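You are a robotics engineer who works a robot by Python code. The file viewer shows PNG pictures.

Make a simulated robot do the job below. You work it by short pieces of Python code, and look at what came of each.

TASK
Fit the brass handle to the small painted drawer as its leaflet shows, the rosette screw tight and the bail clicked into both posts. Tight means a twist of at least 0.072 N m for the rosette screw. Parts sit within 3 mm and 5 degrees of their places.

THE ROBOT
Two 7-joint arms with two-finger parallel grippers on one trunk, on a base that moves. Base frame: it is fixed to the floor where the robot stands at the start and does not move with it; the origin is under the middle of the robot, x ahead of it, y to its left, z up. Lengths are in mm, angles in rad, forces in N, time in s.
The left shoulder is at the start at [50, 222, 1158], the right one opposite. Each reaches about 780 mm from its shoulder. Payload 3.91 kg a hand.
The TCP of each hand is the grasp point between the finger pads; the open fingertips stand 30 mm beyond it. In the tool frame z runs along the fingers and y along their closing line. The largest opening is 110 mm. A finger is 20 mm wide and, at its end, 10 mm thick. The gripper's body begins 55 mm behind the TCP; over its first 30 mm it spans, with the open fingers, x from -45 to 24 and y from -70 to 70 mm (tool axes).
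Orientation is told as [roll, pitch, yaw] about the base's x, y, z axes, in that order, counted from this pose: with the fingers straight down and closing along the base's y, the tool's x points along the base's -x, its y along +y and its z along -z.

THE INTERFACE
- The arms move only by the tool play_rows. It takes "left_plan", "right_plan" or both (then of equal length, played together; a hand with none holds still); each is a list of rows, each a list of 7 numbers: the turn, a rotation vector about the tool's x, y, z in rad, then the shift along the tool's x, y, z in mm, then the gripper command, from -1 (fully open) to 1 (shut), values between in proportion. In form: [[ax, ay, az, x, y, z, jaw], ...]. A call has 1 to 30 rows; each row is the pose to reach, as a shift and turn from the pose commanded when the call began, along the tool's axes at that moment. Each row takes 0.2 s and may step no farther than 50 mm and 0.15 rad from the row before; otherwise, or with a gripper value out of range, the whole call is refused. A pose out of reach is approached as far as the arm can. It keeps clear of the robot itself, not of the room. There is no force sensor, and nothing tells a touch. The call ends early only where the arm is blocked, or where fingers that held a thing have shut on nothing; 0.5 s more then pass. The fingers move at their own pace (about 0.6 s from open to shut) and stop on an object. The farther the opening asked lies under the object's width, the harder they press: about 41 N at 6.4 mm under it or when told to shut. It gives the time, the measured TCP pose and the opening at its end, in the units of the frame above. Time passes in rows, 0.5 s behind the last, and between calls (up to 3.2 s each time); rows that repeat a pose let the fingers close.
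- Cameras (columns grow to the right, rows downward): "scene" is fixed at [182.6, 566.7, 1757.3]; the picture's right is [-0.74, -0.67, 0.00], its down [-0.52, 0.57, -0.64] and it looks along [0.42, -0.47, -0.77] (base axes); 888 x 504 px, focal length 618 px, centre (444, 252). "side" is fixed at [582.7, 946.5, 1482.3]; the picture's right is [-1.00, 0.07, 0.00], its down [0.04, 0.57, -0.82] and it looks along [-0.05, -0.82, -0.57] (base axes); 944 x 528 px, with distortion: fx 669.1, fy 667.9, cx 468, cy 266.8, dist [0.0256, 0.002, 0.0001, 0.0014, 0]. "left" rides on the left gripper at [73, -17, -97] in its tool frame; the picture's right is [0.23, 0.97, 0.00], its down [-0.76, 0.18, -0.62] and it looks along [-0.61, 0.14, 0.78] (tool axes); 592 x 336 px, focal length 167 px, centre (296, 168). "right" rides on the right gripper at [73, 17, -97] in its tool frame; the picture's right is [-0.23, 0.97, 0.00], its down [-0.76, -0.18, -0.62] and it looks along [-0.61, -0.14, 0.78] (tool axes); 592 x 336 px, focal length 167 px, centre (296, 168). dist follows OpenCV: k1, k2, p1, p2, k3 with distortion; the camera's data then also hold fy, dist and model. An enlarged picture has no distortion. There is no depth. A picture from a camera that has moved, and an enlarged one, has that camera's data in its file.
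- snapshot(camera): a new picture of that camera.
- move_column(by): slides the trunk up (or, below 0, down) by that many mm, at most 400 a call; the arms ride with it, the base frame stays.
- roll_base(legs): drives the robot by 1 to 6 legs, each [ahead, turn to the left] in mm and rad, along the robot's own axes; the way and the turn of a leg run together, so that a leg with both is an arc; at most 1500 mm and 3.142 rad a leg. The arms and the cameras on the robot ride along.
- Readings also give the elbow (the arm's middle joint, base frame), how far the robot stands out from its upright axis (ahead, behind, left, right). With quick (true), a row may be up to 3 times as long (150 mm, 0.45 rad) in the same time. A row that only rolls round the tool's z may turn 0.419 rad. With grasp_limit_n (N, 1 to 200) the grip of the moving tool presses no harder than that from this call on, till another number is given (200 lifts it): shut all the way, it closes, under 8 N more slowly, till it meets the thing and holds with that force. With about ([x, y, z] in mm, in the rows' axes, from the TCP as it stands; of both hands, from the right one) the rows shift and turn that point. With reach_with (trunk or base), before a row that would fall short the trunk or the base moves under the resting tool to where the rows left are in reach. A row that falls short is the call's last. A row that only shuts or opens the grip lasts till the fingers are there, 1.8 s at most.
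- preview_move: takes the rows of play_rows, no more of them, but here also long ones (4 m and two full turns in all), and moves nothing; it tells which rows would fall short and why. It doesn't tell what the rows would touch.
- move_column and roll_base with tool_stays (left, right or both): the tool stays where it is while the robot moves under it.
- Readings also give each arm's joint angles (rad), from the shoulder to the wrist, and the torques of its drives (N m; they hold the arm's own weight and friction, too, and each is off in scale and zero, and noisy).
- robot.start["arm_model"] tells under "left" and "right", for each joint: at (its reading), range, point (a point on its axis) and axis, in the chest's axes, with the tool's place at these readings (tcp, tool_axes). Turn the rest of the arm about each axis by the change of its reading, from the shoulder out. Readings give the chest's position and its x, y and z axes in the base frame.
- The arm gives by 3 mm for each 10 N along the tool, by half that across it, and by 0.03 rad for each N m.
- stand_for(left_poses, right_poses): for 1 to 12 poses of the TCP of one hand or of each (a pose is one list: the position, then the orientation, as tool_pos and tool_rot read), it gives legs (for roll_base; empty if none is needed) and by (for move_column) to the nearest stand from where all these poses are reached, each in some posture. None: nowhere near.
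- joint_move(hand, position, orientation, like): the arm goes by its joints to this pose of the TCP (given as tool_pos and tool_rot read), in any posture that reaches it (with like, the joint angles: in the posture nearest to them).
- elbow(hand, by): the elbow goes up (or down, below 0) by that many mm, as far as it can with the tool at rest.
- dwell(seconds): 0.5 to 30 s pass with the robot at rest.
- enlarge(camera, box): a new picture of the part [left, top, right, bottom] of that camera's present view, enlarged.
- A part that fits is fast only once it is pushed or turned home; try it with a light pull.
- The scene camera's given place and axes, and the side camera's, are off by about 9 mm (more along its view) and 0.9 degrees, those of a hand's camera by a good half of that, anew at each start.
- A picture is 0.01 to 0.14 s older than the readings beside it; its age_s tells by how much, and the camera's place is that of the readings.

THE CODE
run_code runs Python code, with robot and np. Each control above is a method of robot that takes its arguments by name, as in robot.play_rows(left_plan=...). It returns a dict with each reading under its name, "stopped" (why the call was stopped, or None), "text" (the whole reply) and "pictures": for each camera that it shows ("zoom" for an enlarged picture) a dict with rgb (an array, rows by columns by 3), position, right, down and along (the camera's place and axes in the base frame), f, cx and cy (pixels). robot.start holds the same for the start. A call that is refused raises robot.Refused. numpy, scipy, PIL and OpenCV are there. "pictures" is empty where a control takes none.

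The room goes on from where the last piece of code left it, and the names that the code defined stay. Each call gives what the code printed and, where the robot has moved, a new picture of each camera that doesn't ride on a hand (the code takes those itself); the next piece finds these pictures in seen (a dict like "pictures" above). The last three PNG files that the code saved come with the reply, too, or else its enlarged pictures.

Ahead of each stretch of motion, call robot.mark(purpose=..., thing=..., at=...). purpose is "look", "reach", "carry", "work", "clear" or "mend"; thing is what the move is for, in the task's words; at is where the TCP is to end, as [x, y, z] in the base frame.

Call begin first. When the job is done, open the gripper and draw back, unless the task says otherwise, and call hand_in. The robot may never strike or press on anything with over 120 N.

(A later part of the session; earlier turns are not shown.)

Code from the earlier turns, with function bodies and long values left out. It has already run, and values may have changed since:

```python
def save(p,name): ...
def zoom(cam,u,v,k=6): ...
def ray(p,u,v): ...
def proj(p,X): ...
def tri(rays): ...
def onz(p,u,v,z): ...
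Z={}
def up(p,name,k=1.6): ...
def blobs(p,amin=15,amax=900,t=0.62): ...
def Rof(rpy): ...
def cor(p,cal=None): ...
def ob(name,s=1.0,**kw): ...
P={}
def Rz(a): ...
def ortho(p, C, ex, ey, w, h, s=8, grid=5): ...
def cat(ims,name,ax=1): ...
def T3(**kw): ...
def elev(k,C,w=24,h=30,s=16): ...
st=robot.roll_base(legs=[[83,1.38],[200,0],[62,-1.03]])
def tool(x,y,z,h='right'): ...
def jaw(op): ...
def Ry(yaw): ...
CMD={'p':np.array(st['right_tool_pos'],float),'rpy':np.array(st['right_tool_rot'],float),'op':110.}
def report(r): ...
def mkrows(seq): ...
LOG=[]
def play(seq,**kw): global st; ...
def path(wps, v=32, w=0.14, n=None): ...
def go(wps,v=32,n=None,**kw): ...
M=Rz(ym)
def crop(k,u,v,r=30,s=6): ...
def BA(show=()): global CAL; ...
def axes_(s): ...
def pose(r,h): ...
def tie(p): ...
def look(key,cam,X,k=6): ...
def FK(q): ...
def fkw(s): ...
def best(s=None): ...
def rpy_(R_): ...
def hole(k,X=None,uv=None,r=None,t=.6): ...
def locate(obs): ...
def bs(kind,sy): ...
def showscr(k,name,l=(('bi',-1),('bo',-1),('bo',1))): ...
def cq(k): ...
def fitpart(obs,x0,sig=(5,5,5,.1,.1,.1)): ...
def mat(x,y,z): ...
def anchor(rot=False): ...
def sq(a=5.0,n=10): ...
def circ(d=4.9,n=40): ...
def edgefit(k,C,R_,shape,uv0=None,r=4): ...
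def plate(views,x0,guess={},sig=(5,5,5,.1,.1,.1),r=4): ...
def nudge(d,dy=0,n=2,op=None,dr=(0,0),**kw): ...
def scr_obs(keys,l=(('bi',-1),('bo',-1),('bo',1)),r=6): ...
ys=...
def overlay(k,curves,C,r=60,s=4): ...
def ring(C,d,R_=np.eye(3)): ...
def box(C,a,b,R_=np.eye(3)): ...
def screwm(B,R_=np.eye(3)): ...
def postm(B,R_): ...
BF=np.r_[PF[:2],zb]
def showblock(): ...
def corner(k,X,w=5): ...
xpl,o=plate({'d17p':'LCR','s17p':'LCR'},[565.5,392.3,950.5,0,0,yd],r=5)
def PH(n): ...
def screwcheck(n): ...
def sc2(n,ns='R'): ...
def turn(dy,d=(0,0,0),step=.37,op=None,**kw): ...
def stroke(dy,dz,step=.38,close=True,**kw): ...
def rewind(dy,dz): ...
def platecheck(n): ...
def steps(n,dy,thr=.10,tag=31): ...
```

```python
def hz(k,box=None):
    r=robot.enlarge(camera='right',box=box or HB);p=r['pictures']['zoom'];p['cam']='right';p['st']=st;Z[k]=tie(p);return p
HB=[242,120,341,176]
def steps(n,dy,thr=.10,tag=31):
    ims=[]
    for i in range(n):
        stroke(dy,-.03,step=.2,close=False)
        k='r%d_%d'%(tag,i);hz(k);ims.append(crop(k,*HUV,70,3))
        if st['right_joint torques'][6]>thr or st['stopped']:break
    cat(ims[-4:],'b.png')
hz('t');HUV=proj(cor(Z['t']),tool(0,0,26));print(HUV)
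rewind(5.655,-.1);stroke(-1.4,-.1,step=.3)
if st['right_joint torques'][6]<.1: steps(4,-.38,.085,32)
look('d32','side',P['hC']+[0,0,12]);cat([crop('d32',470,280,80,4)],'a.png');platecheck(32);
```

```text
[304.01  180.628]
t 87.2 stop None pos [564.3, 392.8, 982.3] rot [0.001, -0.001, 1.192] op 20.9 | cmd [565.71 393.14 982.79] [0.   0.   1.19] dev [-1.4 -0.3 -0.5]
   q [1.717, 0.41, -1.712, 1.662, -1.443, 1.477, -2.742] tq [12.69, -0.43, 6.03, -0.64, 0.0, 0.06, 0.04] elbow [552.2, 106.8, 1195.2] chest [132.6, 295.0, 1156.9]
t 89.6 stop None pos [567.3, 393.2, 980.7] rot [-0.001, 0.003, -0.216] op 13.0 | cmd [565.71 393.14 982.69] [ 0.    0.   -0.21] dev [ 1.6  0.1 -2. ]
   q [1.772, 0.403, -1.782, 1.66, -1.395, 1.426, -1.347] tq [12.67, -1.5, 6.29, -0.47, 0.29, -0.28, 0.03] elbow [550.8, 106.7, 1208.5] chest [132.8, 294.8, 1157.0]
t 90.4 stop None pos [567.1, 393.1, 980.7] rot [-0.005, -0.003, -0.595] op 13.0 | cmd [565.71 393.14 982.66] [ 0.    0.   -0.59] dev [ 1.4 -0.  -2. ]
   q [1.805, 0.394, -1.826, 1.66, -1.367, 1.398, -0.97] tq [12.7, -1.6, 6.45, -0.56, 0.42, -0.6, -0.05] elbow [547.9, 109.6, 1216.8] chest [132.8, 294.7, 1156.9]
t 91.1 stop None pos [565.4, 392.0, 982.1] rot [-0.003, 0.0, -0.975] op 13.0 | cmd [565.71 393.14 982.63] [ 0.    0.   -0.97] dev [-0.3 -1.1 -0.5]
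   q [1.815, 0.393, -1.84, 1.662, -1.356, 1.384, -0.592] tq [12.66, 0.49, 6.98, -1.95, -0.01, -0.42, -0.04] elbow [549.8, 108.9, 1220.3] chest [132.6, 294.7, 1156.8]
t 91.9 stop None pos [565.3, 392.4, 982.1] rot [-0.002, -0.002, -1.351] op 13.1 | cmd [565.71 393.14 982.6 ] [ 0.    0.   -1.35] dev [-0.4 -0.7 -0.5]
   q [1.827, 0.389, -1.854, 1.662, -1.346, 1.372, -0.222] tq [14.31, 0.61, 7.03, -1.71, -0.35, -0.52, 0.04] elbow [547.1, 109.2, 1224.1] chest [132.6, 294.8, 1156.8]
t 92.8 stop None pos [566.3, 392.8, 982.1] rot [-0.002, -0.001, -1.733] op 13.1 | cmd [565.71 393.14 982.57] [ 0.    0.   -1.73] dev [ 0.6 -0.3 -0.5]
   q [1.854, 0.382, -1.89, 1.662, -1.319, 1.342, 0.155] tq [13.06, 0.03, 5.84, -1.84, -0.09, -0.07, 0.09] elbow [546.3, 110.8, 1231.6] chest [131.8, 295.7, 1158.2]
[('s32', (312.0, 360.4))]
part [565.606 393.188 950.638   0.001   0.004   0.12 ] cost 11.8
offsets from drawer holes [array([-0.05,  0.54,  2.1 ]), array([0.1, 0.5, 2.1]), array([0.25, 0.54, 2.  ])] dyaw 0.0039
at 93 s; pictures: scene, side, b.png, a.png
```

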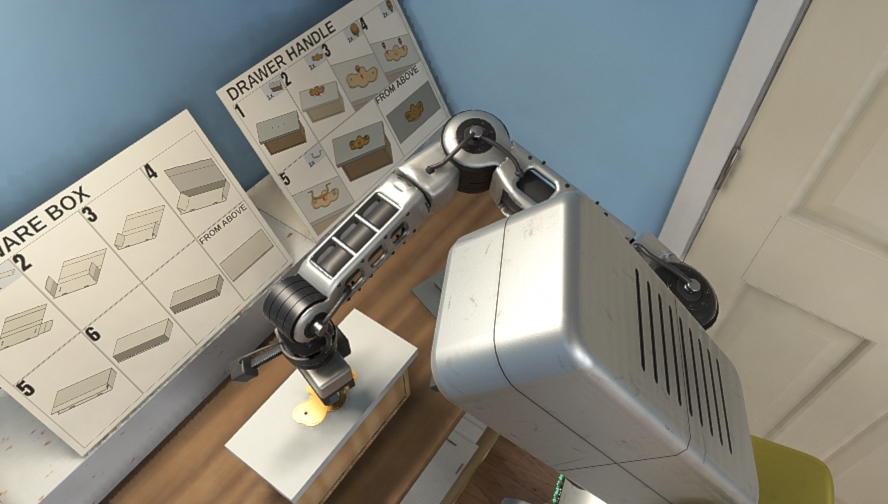

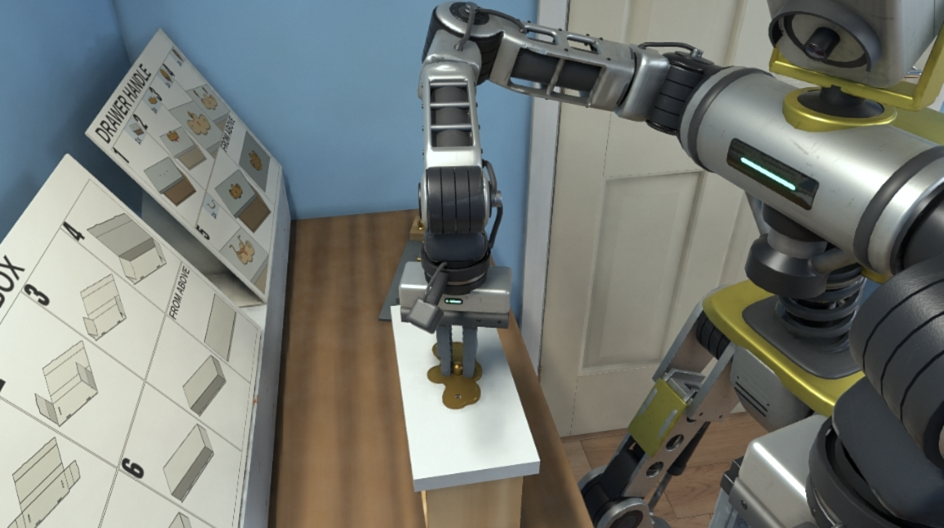

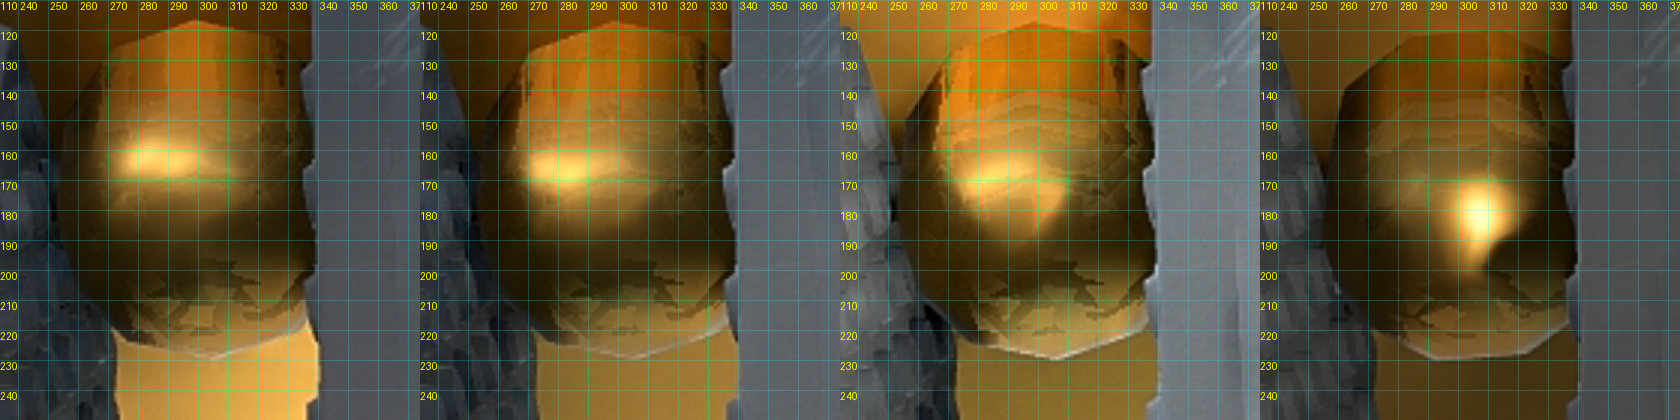

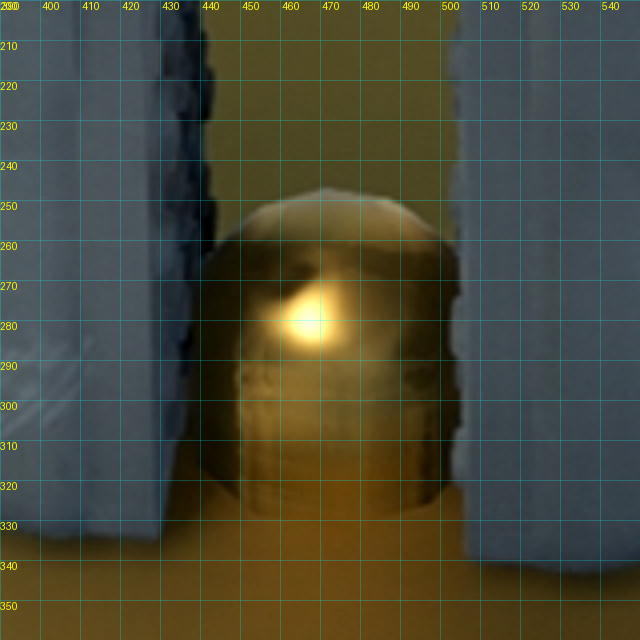

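```python
stroke(-.25,-.8,step=.1,grasp_limit_n=28)
hz('r33');look('d33','side',P['hC']+[0,0,12]);cat([crop('r32_3',*HUV,80,4),crop('r33',*HUV,80,4),crop('d33',470,280,80,4)],'a.png');platecheck(33)
tq=[l[1]['right_joint torques'][6] for l in LOG[:-3]];print(np.mean(tq),np.std(tq))
```

```text
t 93.9 stop None pos [566.2, 392.8, 981.9] rot [0.001, 0.004, -1.979] op 12.7 | cmd [565.71 393.14 981.77] [ 0.    0.   -1.98] dev [ 0.5 -0.3  0.1]
   q [1.864, 0.379, -1.904, 1.665, -1.312, 1.33, 0.403] tq [11.8, 0.11, 4.82, -1.19, 0.06, 0.01, 0.11] elbow [544.8, 111.8, 1234.2] chest [131.6, 295.7, 1158.2]
[('s33', (312.0, 360.4))]
part [565.606 393.188 950.638   0.001   0.004   0.12 ] cost 11.8
offsets from drawer holes [array([-0.05,  0.54,  2.1 ]), array([0.1, 0.5, 2.1]), array([0.25, 0.54, 2.  ])] dyaw 0.0039
-0.0013953488372093028 0.03650940594631377
at 94 s; pictures: scene, side, a.png
```

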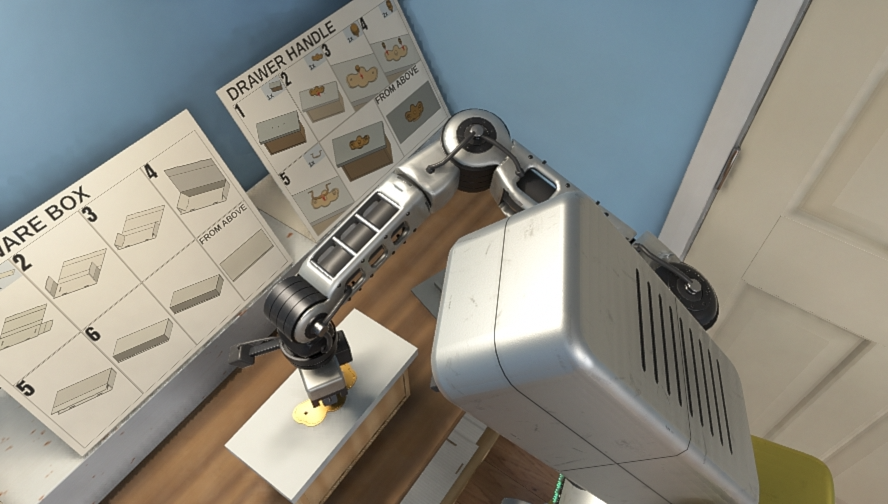

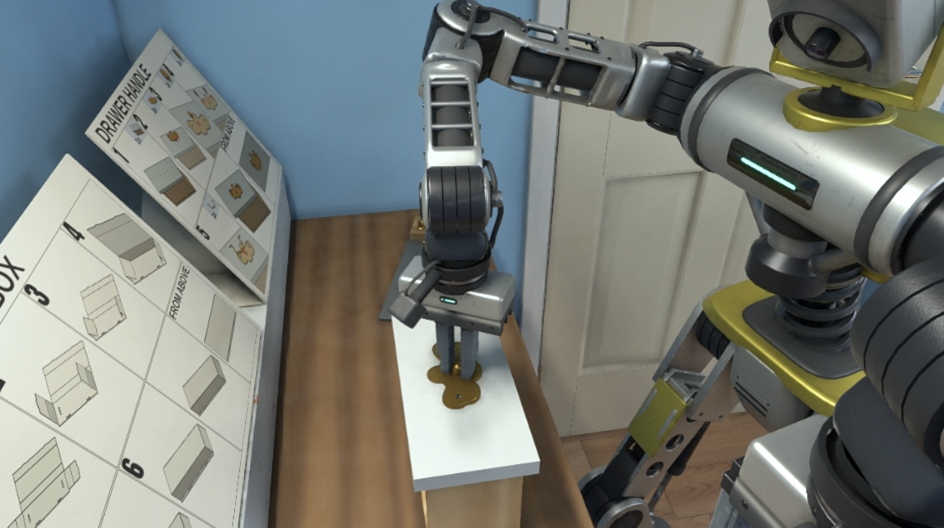

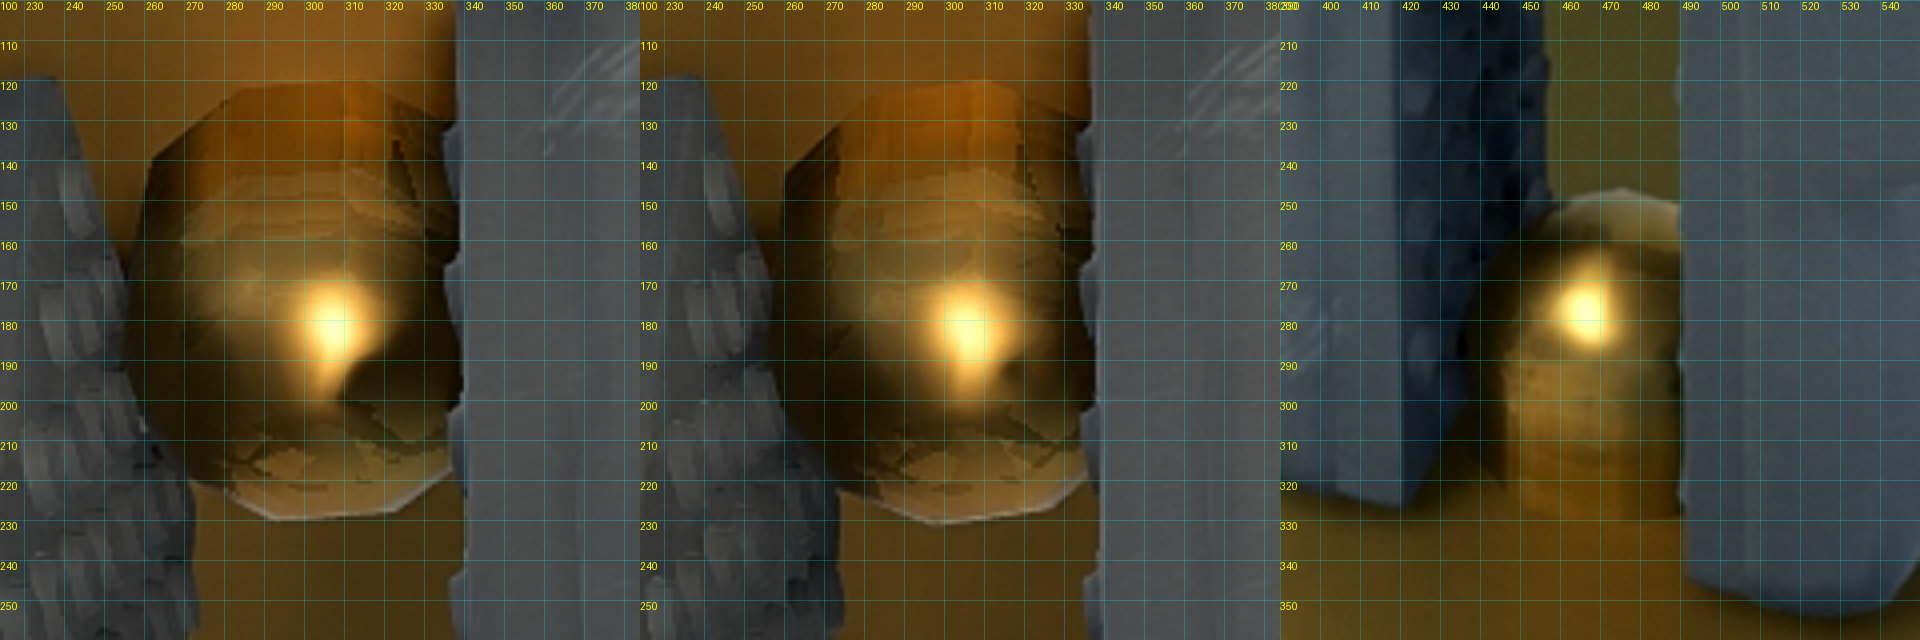

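```python
t=[st['right_joint torques'][6]]
for i in range(3):
    st=robot.dwell(seconds=.5);t.append(st['right_joint torques'][6]);print(st['time_s'],st['right_joint torques'])
print(t,np.mean(t))
```

```text
94.4 [11.54, 0.19, 4.94, -1.36, -0.01, 0.08, 0.09]
94.9 [11.58, 0.2, 5.0, -1.28, 0.0, 0.08, 0.06]
95.4 [11.49, -0.06, 5.0, -1.59, -0.02, 0.08, -0.01]
[0.11, 0.09, 0.06, -0.01] 0.0625
at 95 s; pictures: scene, side
```

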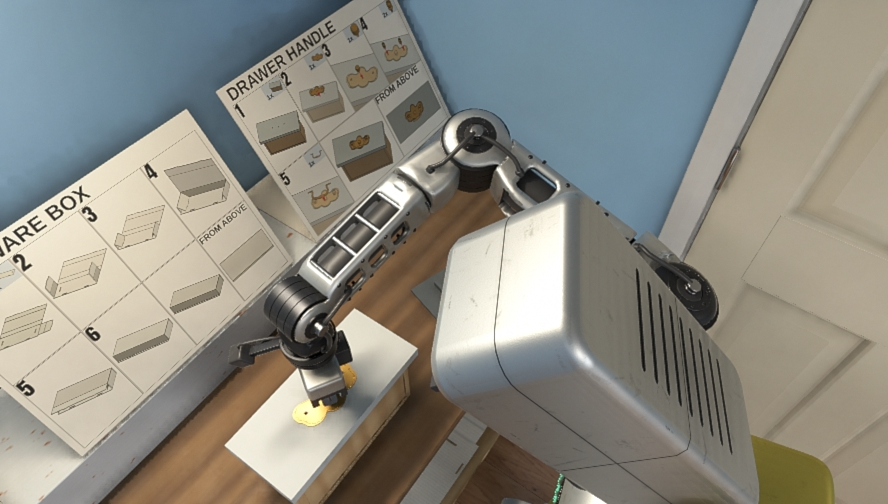

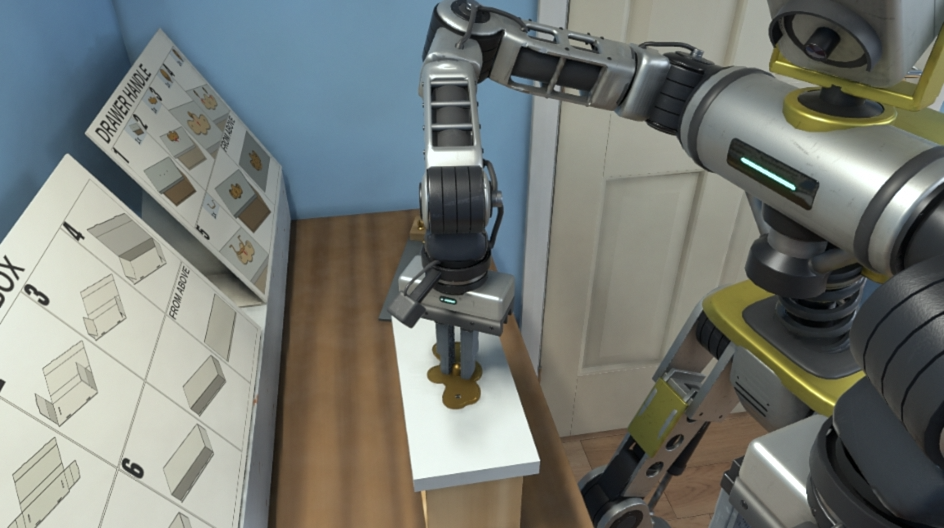

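```python
stroke(-.30,0,step=.1,close=False,grasp_limit_n=36)
hz('r34');look('d34','side',P['hC']+[0,0,12]);cat([crop('r33',*HUV,80,4),crop('r34',*HUV,80,4),crop('d34',470,280,80,4)],'a.png');platecheck(34)
t=[st['right_joint torques'][6]]
for i in range(2):
    st=robot.dwell(seconds=.5);t.append(st['right_joint torques'][6])
print(t,np.mean(t))
```

```text
t 96.4 stop None pos [566.1, 392.6, 981.9] rot [-0.001, 0.001, -2.276] op 12.6 | cmd [565.71 393.14 981.77] [ 0.    0.   -2.28] dev [ 0.4 -0.5  0.1]
   q [1.878, 0.377, -1.92, 1.667, -1.3, 1.318, 0.696] tq [12.78, 1.81, 5.06, -1.65, -0.17, 0.2, -0.03] elbow [542.9, 111.2, 1239.1] chest [131.7, 295.9, 1158.2]
[('s34', (312.0, 360.2))]
part [565.606 393.163 950.638   0.001   0.004   0.119] cost 11.2
offsets from drawer holes [array([-0.01,  0.51,  2.1 ]), array([0.1 , 0.47, 2.1 ]), array([0.22, 0.51, 2.  ])] dyaw 0.003
[-0.03, 0.01, -0.01] -0.01
at 97 s; pictures: scene, side, a.png
```

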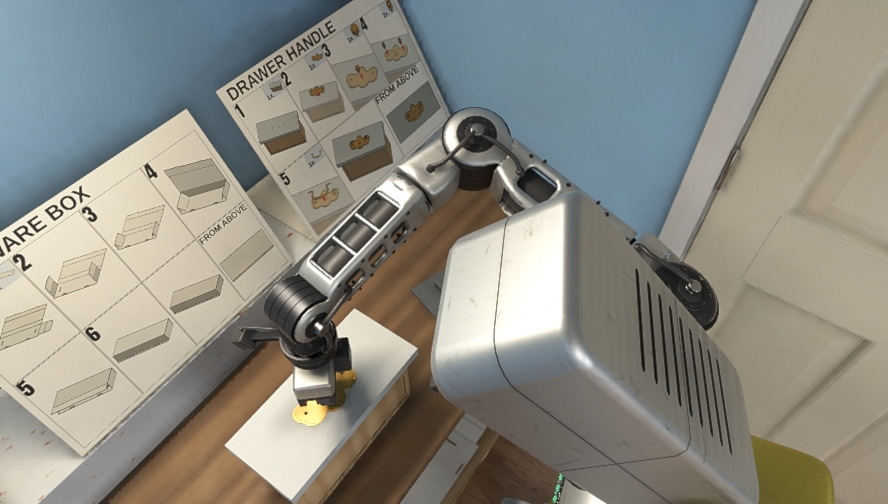

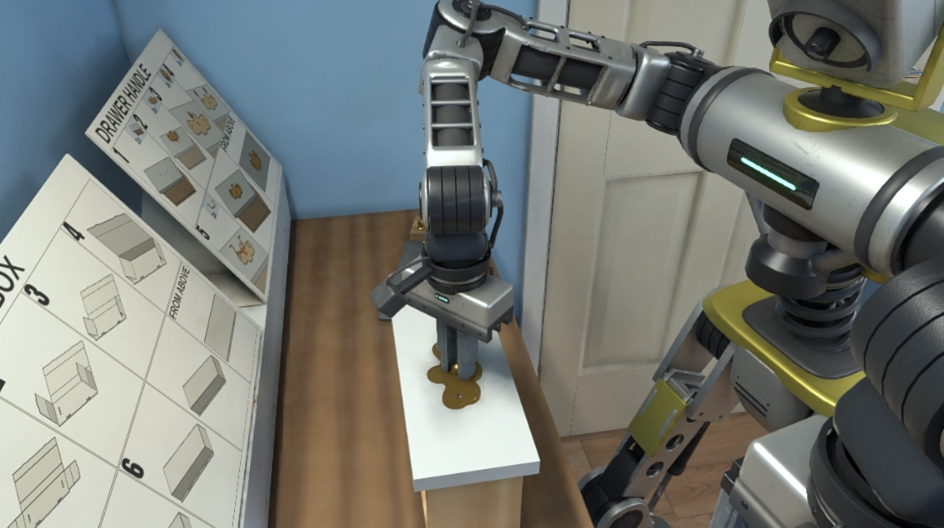

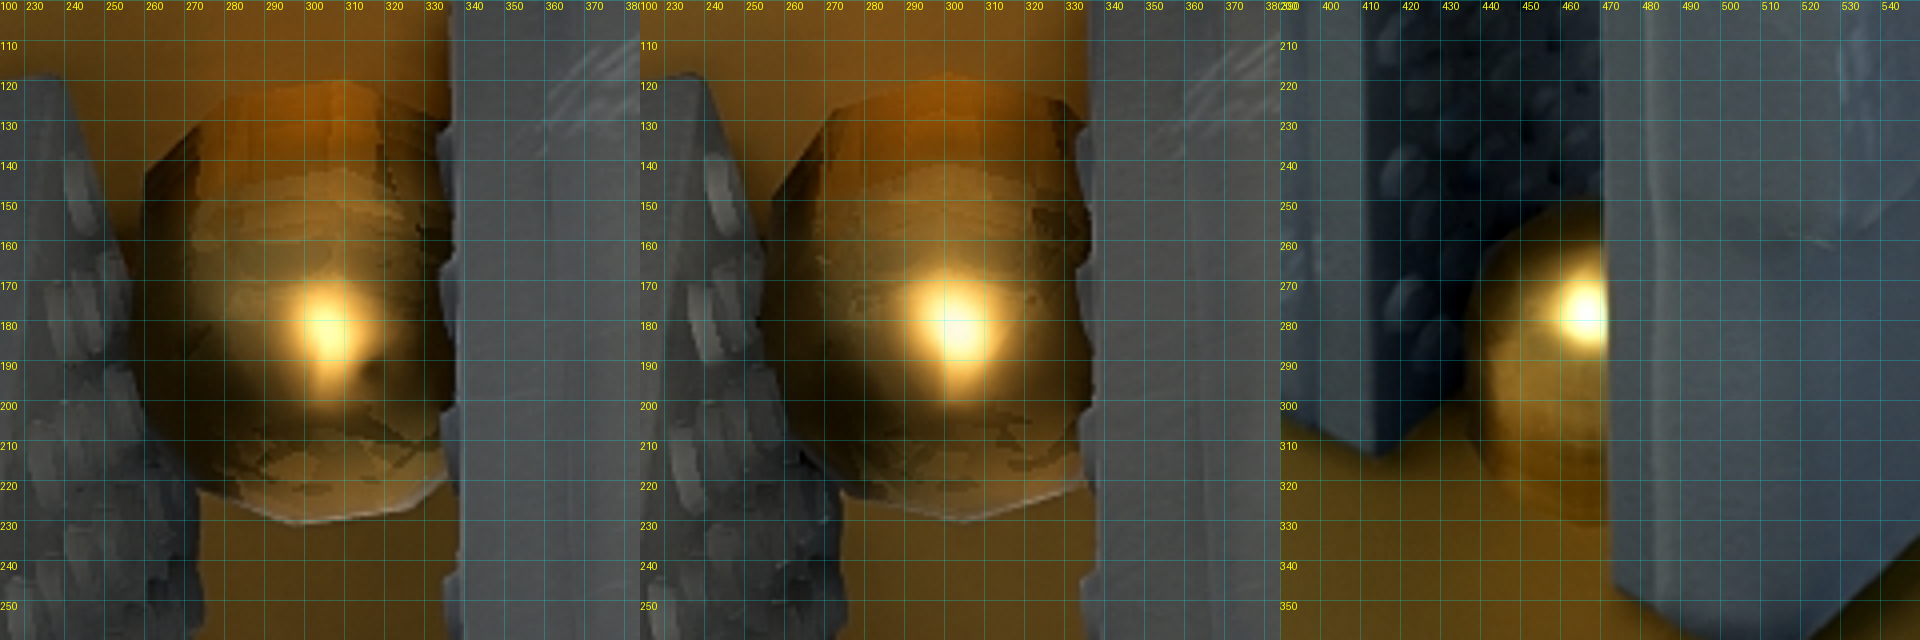

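```python
stroke(-.12,0,step=.04,close=False)
hz('r35');look('d35','side',P['hC']+[0,0,12]);cat([crop('r34',*HUV,80,4),crop('r35',*HUV,80,4),crop('d35',470,280,80,4)],'a.png');platecheck(35)
t=[st['right_joint torques'][6]]
if t[0]<.2:
  for i in range(2):
    st=robot.dwell(seconds=.5);t.append(st['right_joint torques'][6])
print(t,np.mean(t))
```

```text
t 98.3 stop None pos [566.3, 392.6, 981.8] rot [-0.005, 0.003, -2.388] op 12.6 | cmd [565.71 393.14 981.77] [ 0.   0.  -2.4] dev [ 0.6 -0.5  0. ]
   q [1.881, 0.375, -1.927, 1.665, -1.295, 1.312, 0.806] tq [12.22, 0.26, 4.74, -1.46, -0.16, 0.05, 0.17] elbow [542.4, 113.6, 1241.1] chest [131.6, 295.6, 1158.2]
[('s35', (311.6, 360.0))]
part [565.607 393.191 950.638   0.001   0.004   0.116] cost 11.9
offsets from drawer holes [array([0.09, 0.54, 2.1 ]), array([0.1, 0.5, 2.1]), array([0.11, 0.51, 2.  ])] dyaw 0.0002
[0.17, 0.14, 0.05] 0.12000000000000001
at 99 s; pictures: scene, side, a.png
```

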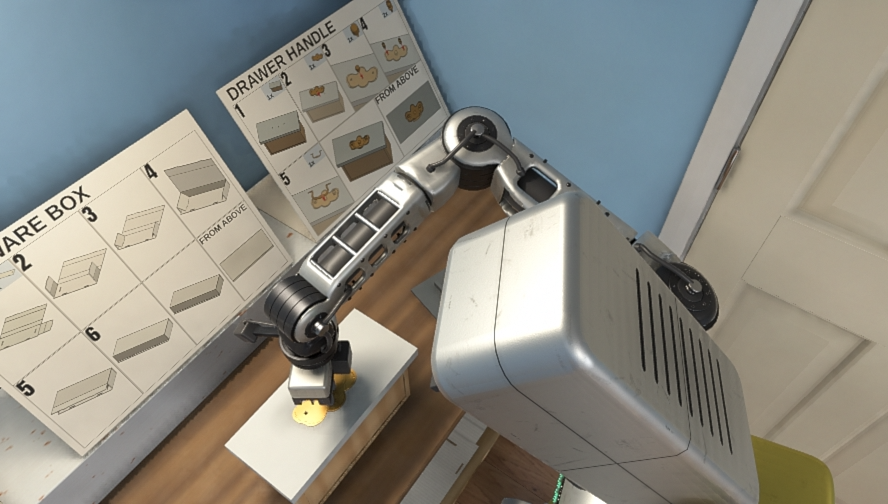

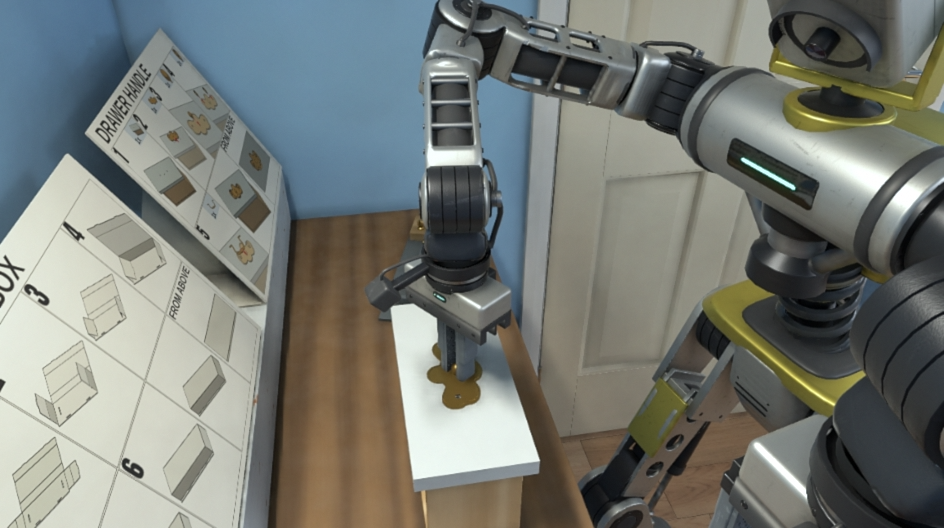

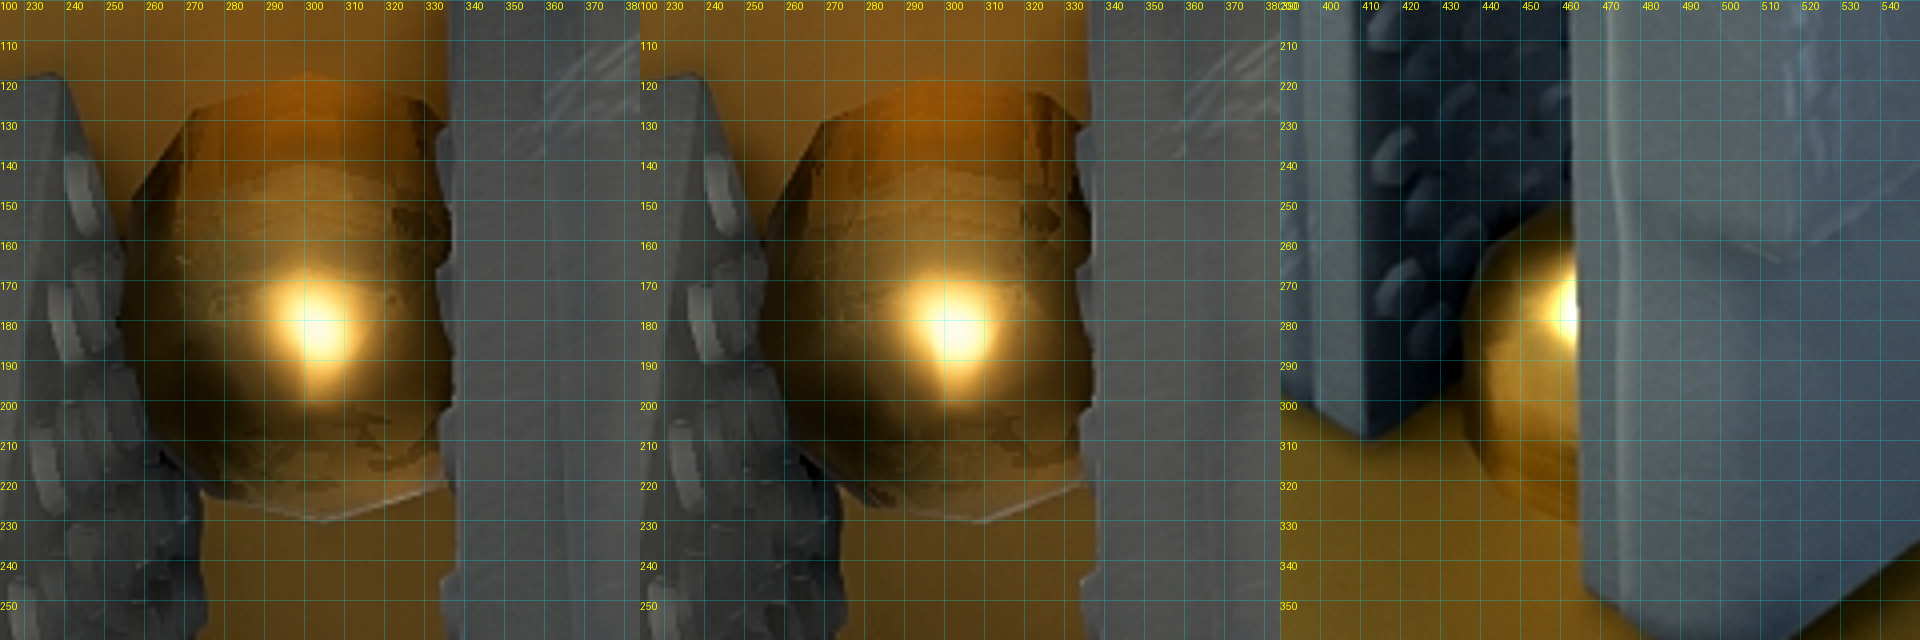

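```python
robot.mark(purpose='clear',thing='rosette screw',at=[565.7,393,1005])
p=CMD['p'].copy();rp=CMD['rpy'].copy();nudge([0,0,.5],0,1,op=24)
robot.mark(purpose='reach',thing='first post',at=[*map(float,BF+[0,0,33.5])])
go([(p+[0,0,22],rp[2],24),(p+[0,-50,42],-2.3,24),([590,150,1005],-1.95,24),(BF+[0,25,95],ys,24),(BF+[0,0,54],ys,24)],v=36)
look('d36','side',tool(0,0,-5));look('r36','right',BF+[0,0,9]);look('r36w','right',BF,2.5)
b=locate(scr_obs(['d36'],(('bi',-1),('bo',-1))))
cat([overlay('r36',postm(BF,M),BF+[0,0,9],80,4)],'a.png');up(Z['r36w'],'b.png',2)
look('d36p','side',P['hC']);look('s36p','scene',P['hC']);save(Z['s36p'],'c.png')
x,o=plate({'d36p':'LR','s36p':'LR'},xpl+[0,.9,0,0,0,0],sig=(5,5,.05,.001,.001,.1),r=2.5)
```

```text
t 99.8 stop None pos [566.3, 392.5, 981.6] rot [-0.004, 0.002, -2.398] op 24.6 | cmd [565.71 393.14 982.27] [ 0.   0.  -2.4] dev [ 0.6 -0.6 -0.7]
   q [1.881, 0.375, -1.927, 1.667, -1.295, 1.311, 0.817] tq [12.64, 0.43, 5.7, -1.33, -0.05, -0.05, -0.01] elbow [544.6, 111.4, 1237.9] chest [131.8, 295.7, 1158.1]
17 rows
t 103.7 stop None pos [612.2, -130.8, 872.7] rot [-0.006, -0.001, -1.763] op 24.6 | cmd [ 609.98 -127.83  875.68] [ 0.    0.   -1.76] dev [ 2.2 -3.  -3. ]
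   q [1.922, 1.719, -2.169, 1.602, -1.63, 1.326, -1.119] tq [3.32, -4.94, 5.56, 0.05, 0.02, -0.07, 0.04] elbow [337.9, -183.4, 1139.2] chest [131.8, 295.4, 1155.4]
located [ 611.41  -130.177  874.524] [-0.007 -0.001 -1.763] cost 3.9 fk [ 612.344 -128.598  875.374]
[('d36p', (473.5, 405.9)), ('d36p', (411.2, 129.0)), ('s36p', (311.7, 360.0)), ('s36p', (527.5, 118.2))]
part [565.633 393.372 950.637   0.001   0.004   0.114] cost 1.1
offsets from drawer holes [array([0.18, 0.72, 2.09]), array([0.12, 0.68, 2.1 ]), array([0.08, 0.67, 2.  ])] dyaw -0.0013
at 104 s; pictures: scene, side, a.png, b.png, c.png
```

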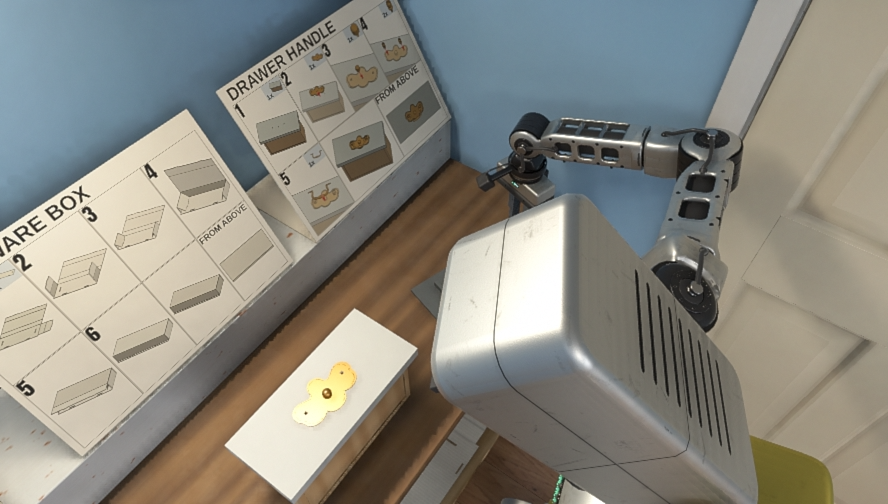

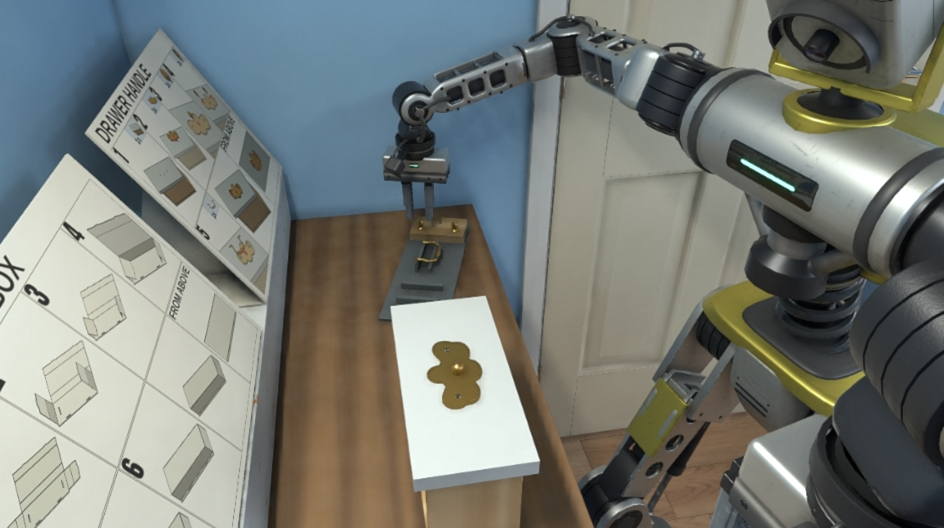

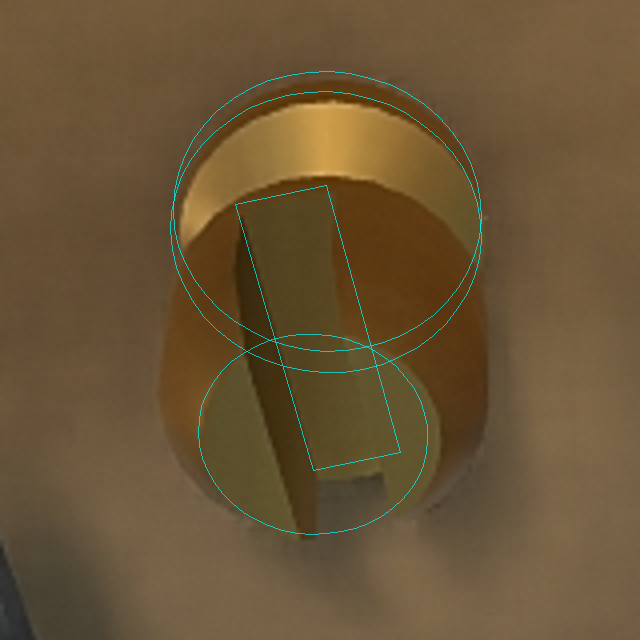

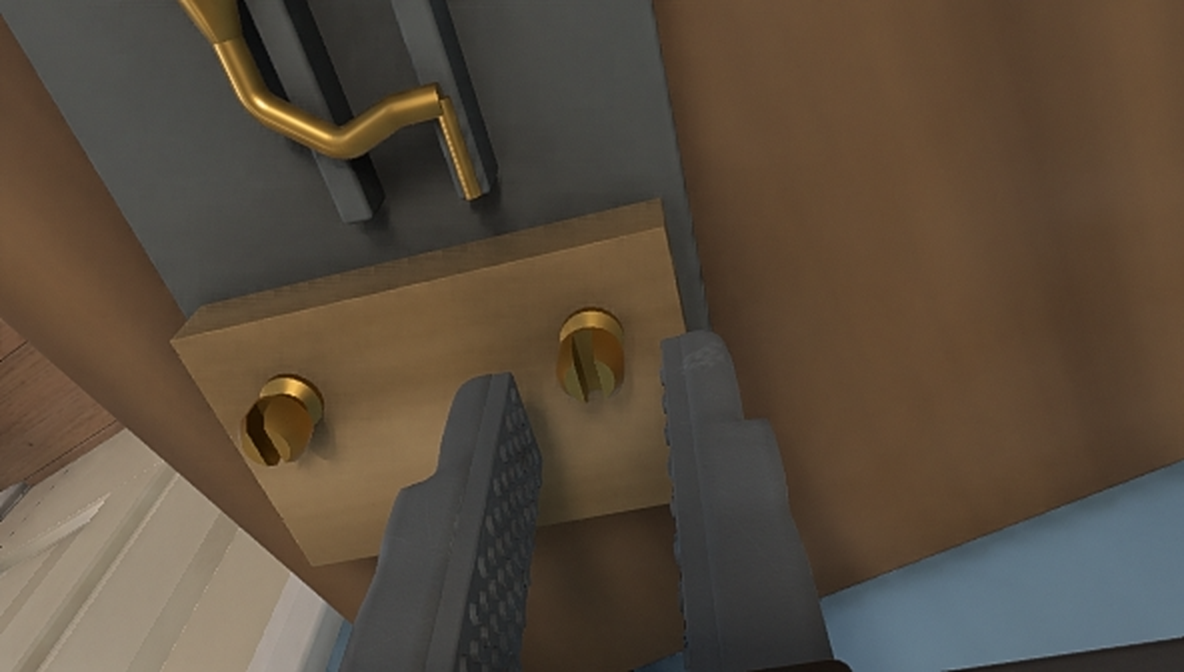

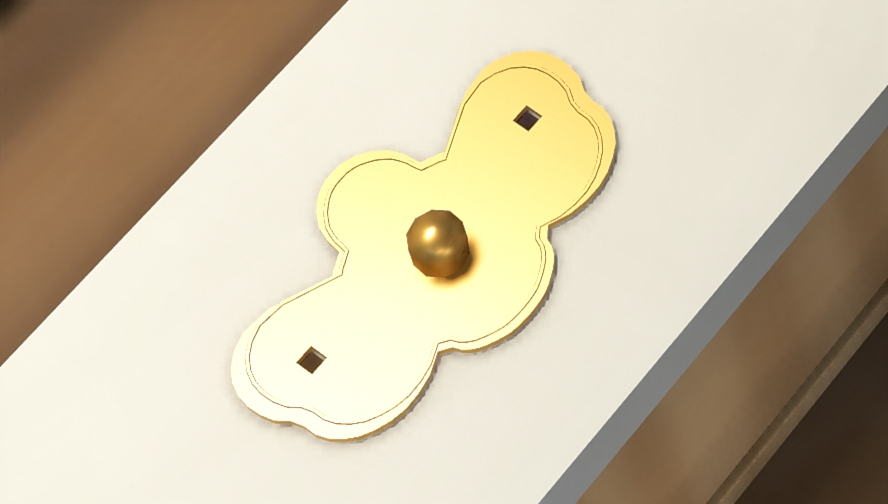

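```python
xpl=x.copy();xpl[3:5]=0;yd=xpl[5];MD=Rz(yd)
CMD['p']=CMD['p']+[.6,-1.0,-.6]
go([(BF+[0,0,33.5],ys,19)],v=8)
def blockloc(n,B):
    look('d%d'%n,'side',tool(0,0,-5));look('r%d'%n,'right',B+[0,0,9]);k='r%d'%n
    o=scr_obs(['d%d'%n],(('bi',-1),('bo',-1)));locate(o)
    p_,d_=circ(12.5,60);m=p_[:,1]>1;o.append((k,B+[0,0,1.7],edgefit(k,B+[0,0,1.7],M,(p_[m],d_[m]),None,6)))
    b=locate(o);print('post in tool',b[1].T@(B-b[0]))
    cat([overlay(k,postm(B,M),B+[0,0,9],100,3)],'a.png')
blockloc(37,BF)
```

```text
4 rows
t 104.8 stop None pos [610.5, -127.3, 854.1] rot [-0.005, 0.0, -1.763] op 20.1 | cmd [ 609.98 -127.83  855.18] [ 0.    0.   -1.76] dev [ 0.5  0.5 -1.1]
   q [1.885, 1.7, -2.211, 1.595, -1.62, 1.25, -1.107] tq [3.75, -3.93, 5.56, -0.06, -0.07, -0.04, 0.04] elbow [343.2, -182.2, 1137.4] chest [131.8, 295.4, 1155.4]
located [ 609.556 -127.021  855.293] [-0.006 -0.001 -1.763] cost 5.4 fk [ 609.358 -126.539  855.668]
located [ 609.44  -126.865  855.372] [-0.007 -0.001 -1.763] cost 6.0 fk [ 609.358 -126.539  855.668]
post in tool [-0.797  0.943 33.683]
at 105 s; pictures: scene, side, a.png
```

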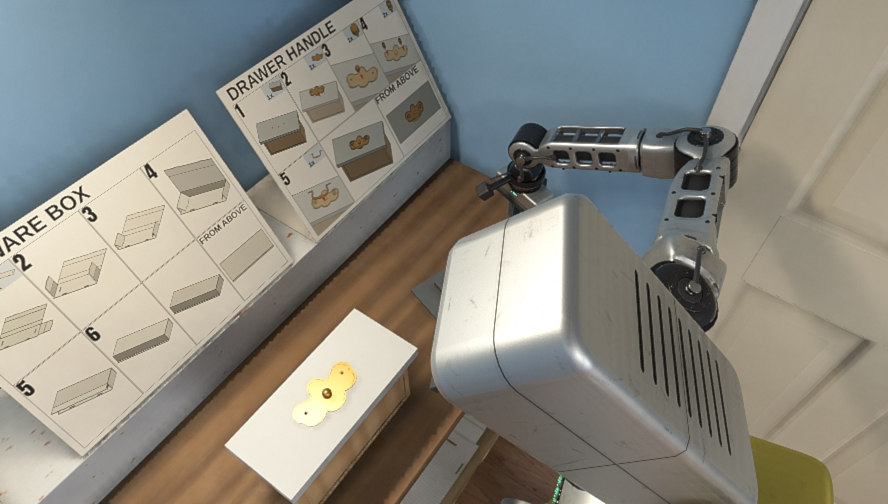

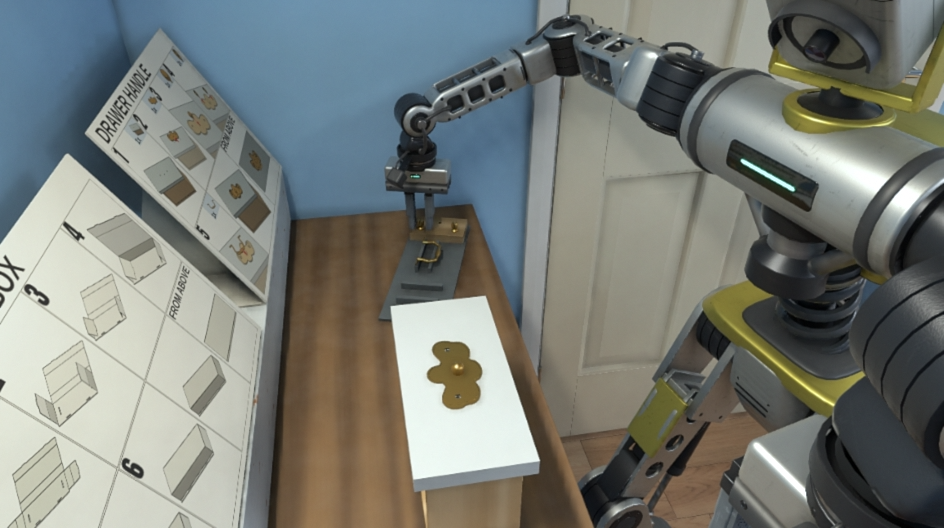

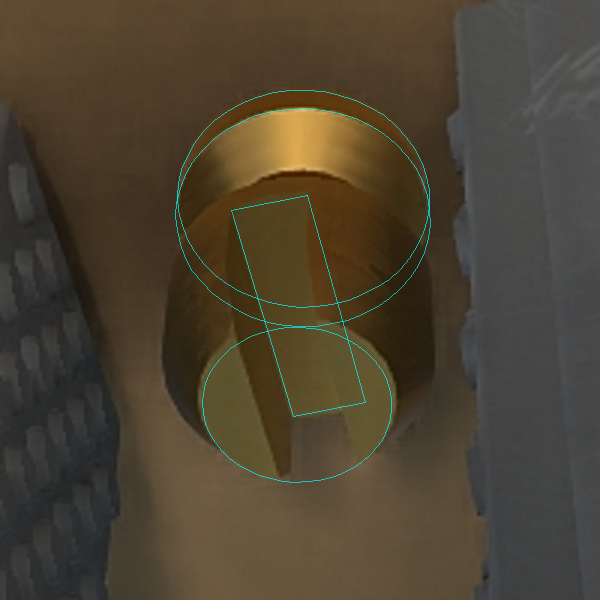

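```python
CMD['rpy']=CMD['rpy']+[-.004,0,0]
p=CMD['p']+[.55,-.7,0];rp=np.array([0,0,ys])
play([(p,rp,15),(p,rp,0)],grasp_limit_n=32)
hz('r38a')
robot.mark(purpose='carry',thing='first post',at=[*map(float,PH('R')+[0,0,33.5])])
if 9<st['right_opening']<14: go([(p+[0,0,26],ys,0)],v=7)
hz('r38');look('d38','side',tool(0,0,0));save(Z['d38'],'b.png')
cat([crop('r38a',*HUV,100,3),crop('r38',*HUV,100,3)],'a.png')
b=locate(scr_obs(['d38'],(('bi',-1),('bo',-1))))
cat([elev('d38',b[0]+b[1]@[0,0,33.6],30,44,16)],'c.png')
```

```text
t 105.7 stop None pos [609.0, -128.4, 855.7] rot [0.005, 0.0, -1.764] op 11.5 | cmd [ 610.53 -128.53  855.18] [ 0.    0.   -1.76] dev [-1.5  0.1  0.5]
   q [1.883, 1.709, -2.206, 1.602, -1.628, 1.244, -1.108] tq [3.73, -3.64, 5.64, 0.29, -0.06, -0.11, 0.03] elbow [340.2, -181.0, 1137.0] chest [131.7, 295.4, 1155.4]
6 rows
t 107.1 stop None pos [609.0, -127.8, 881.1] rot [0.005, 0.0, -1.764] op 11.5 | cmd [ 610.53 -128.53  881.18] [ 0.    0.   -1.76] dev [-1.5  0.7 -0.1]
   q [1.899, 1.74, -2.124, 1.635, -1.644, 1.342, -1.105] tq [4.24, -4.01, 5.96, -0.03, 0.03, 0.05, -0.04] elbow [334.3, -181.5, 1135.4] chest [131.8, 295.4, 1155.4]
located [ 608.635 -127.383  880.782] [ 0.005  0.    -1.763] cost 2.3 fk [ 608.797 -126.72   881.124]
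at 107 s; pictures: scene, side, b.png, a.png, c.png
```

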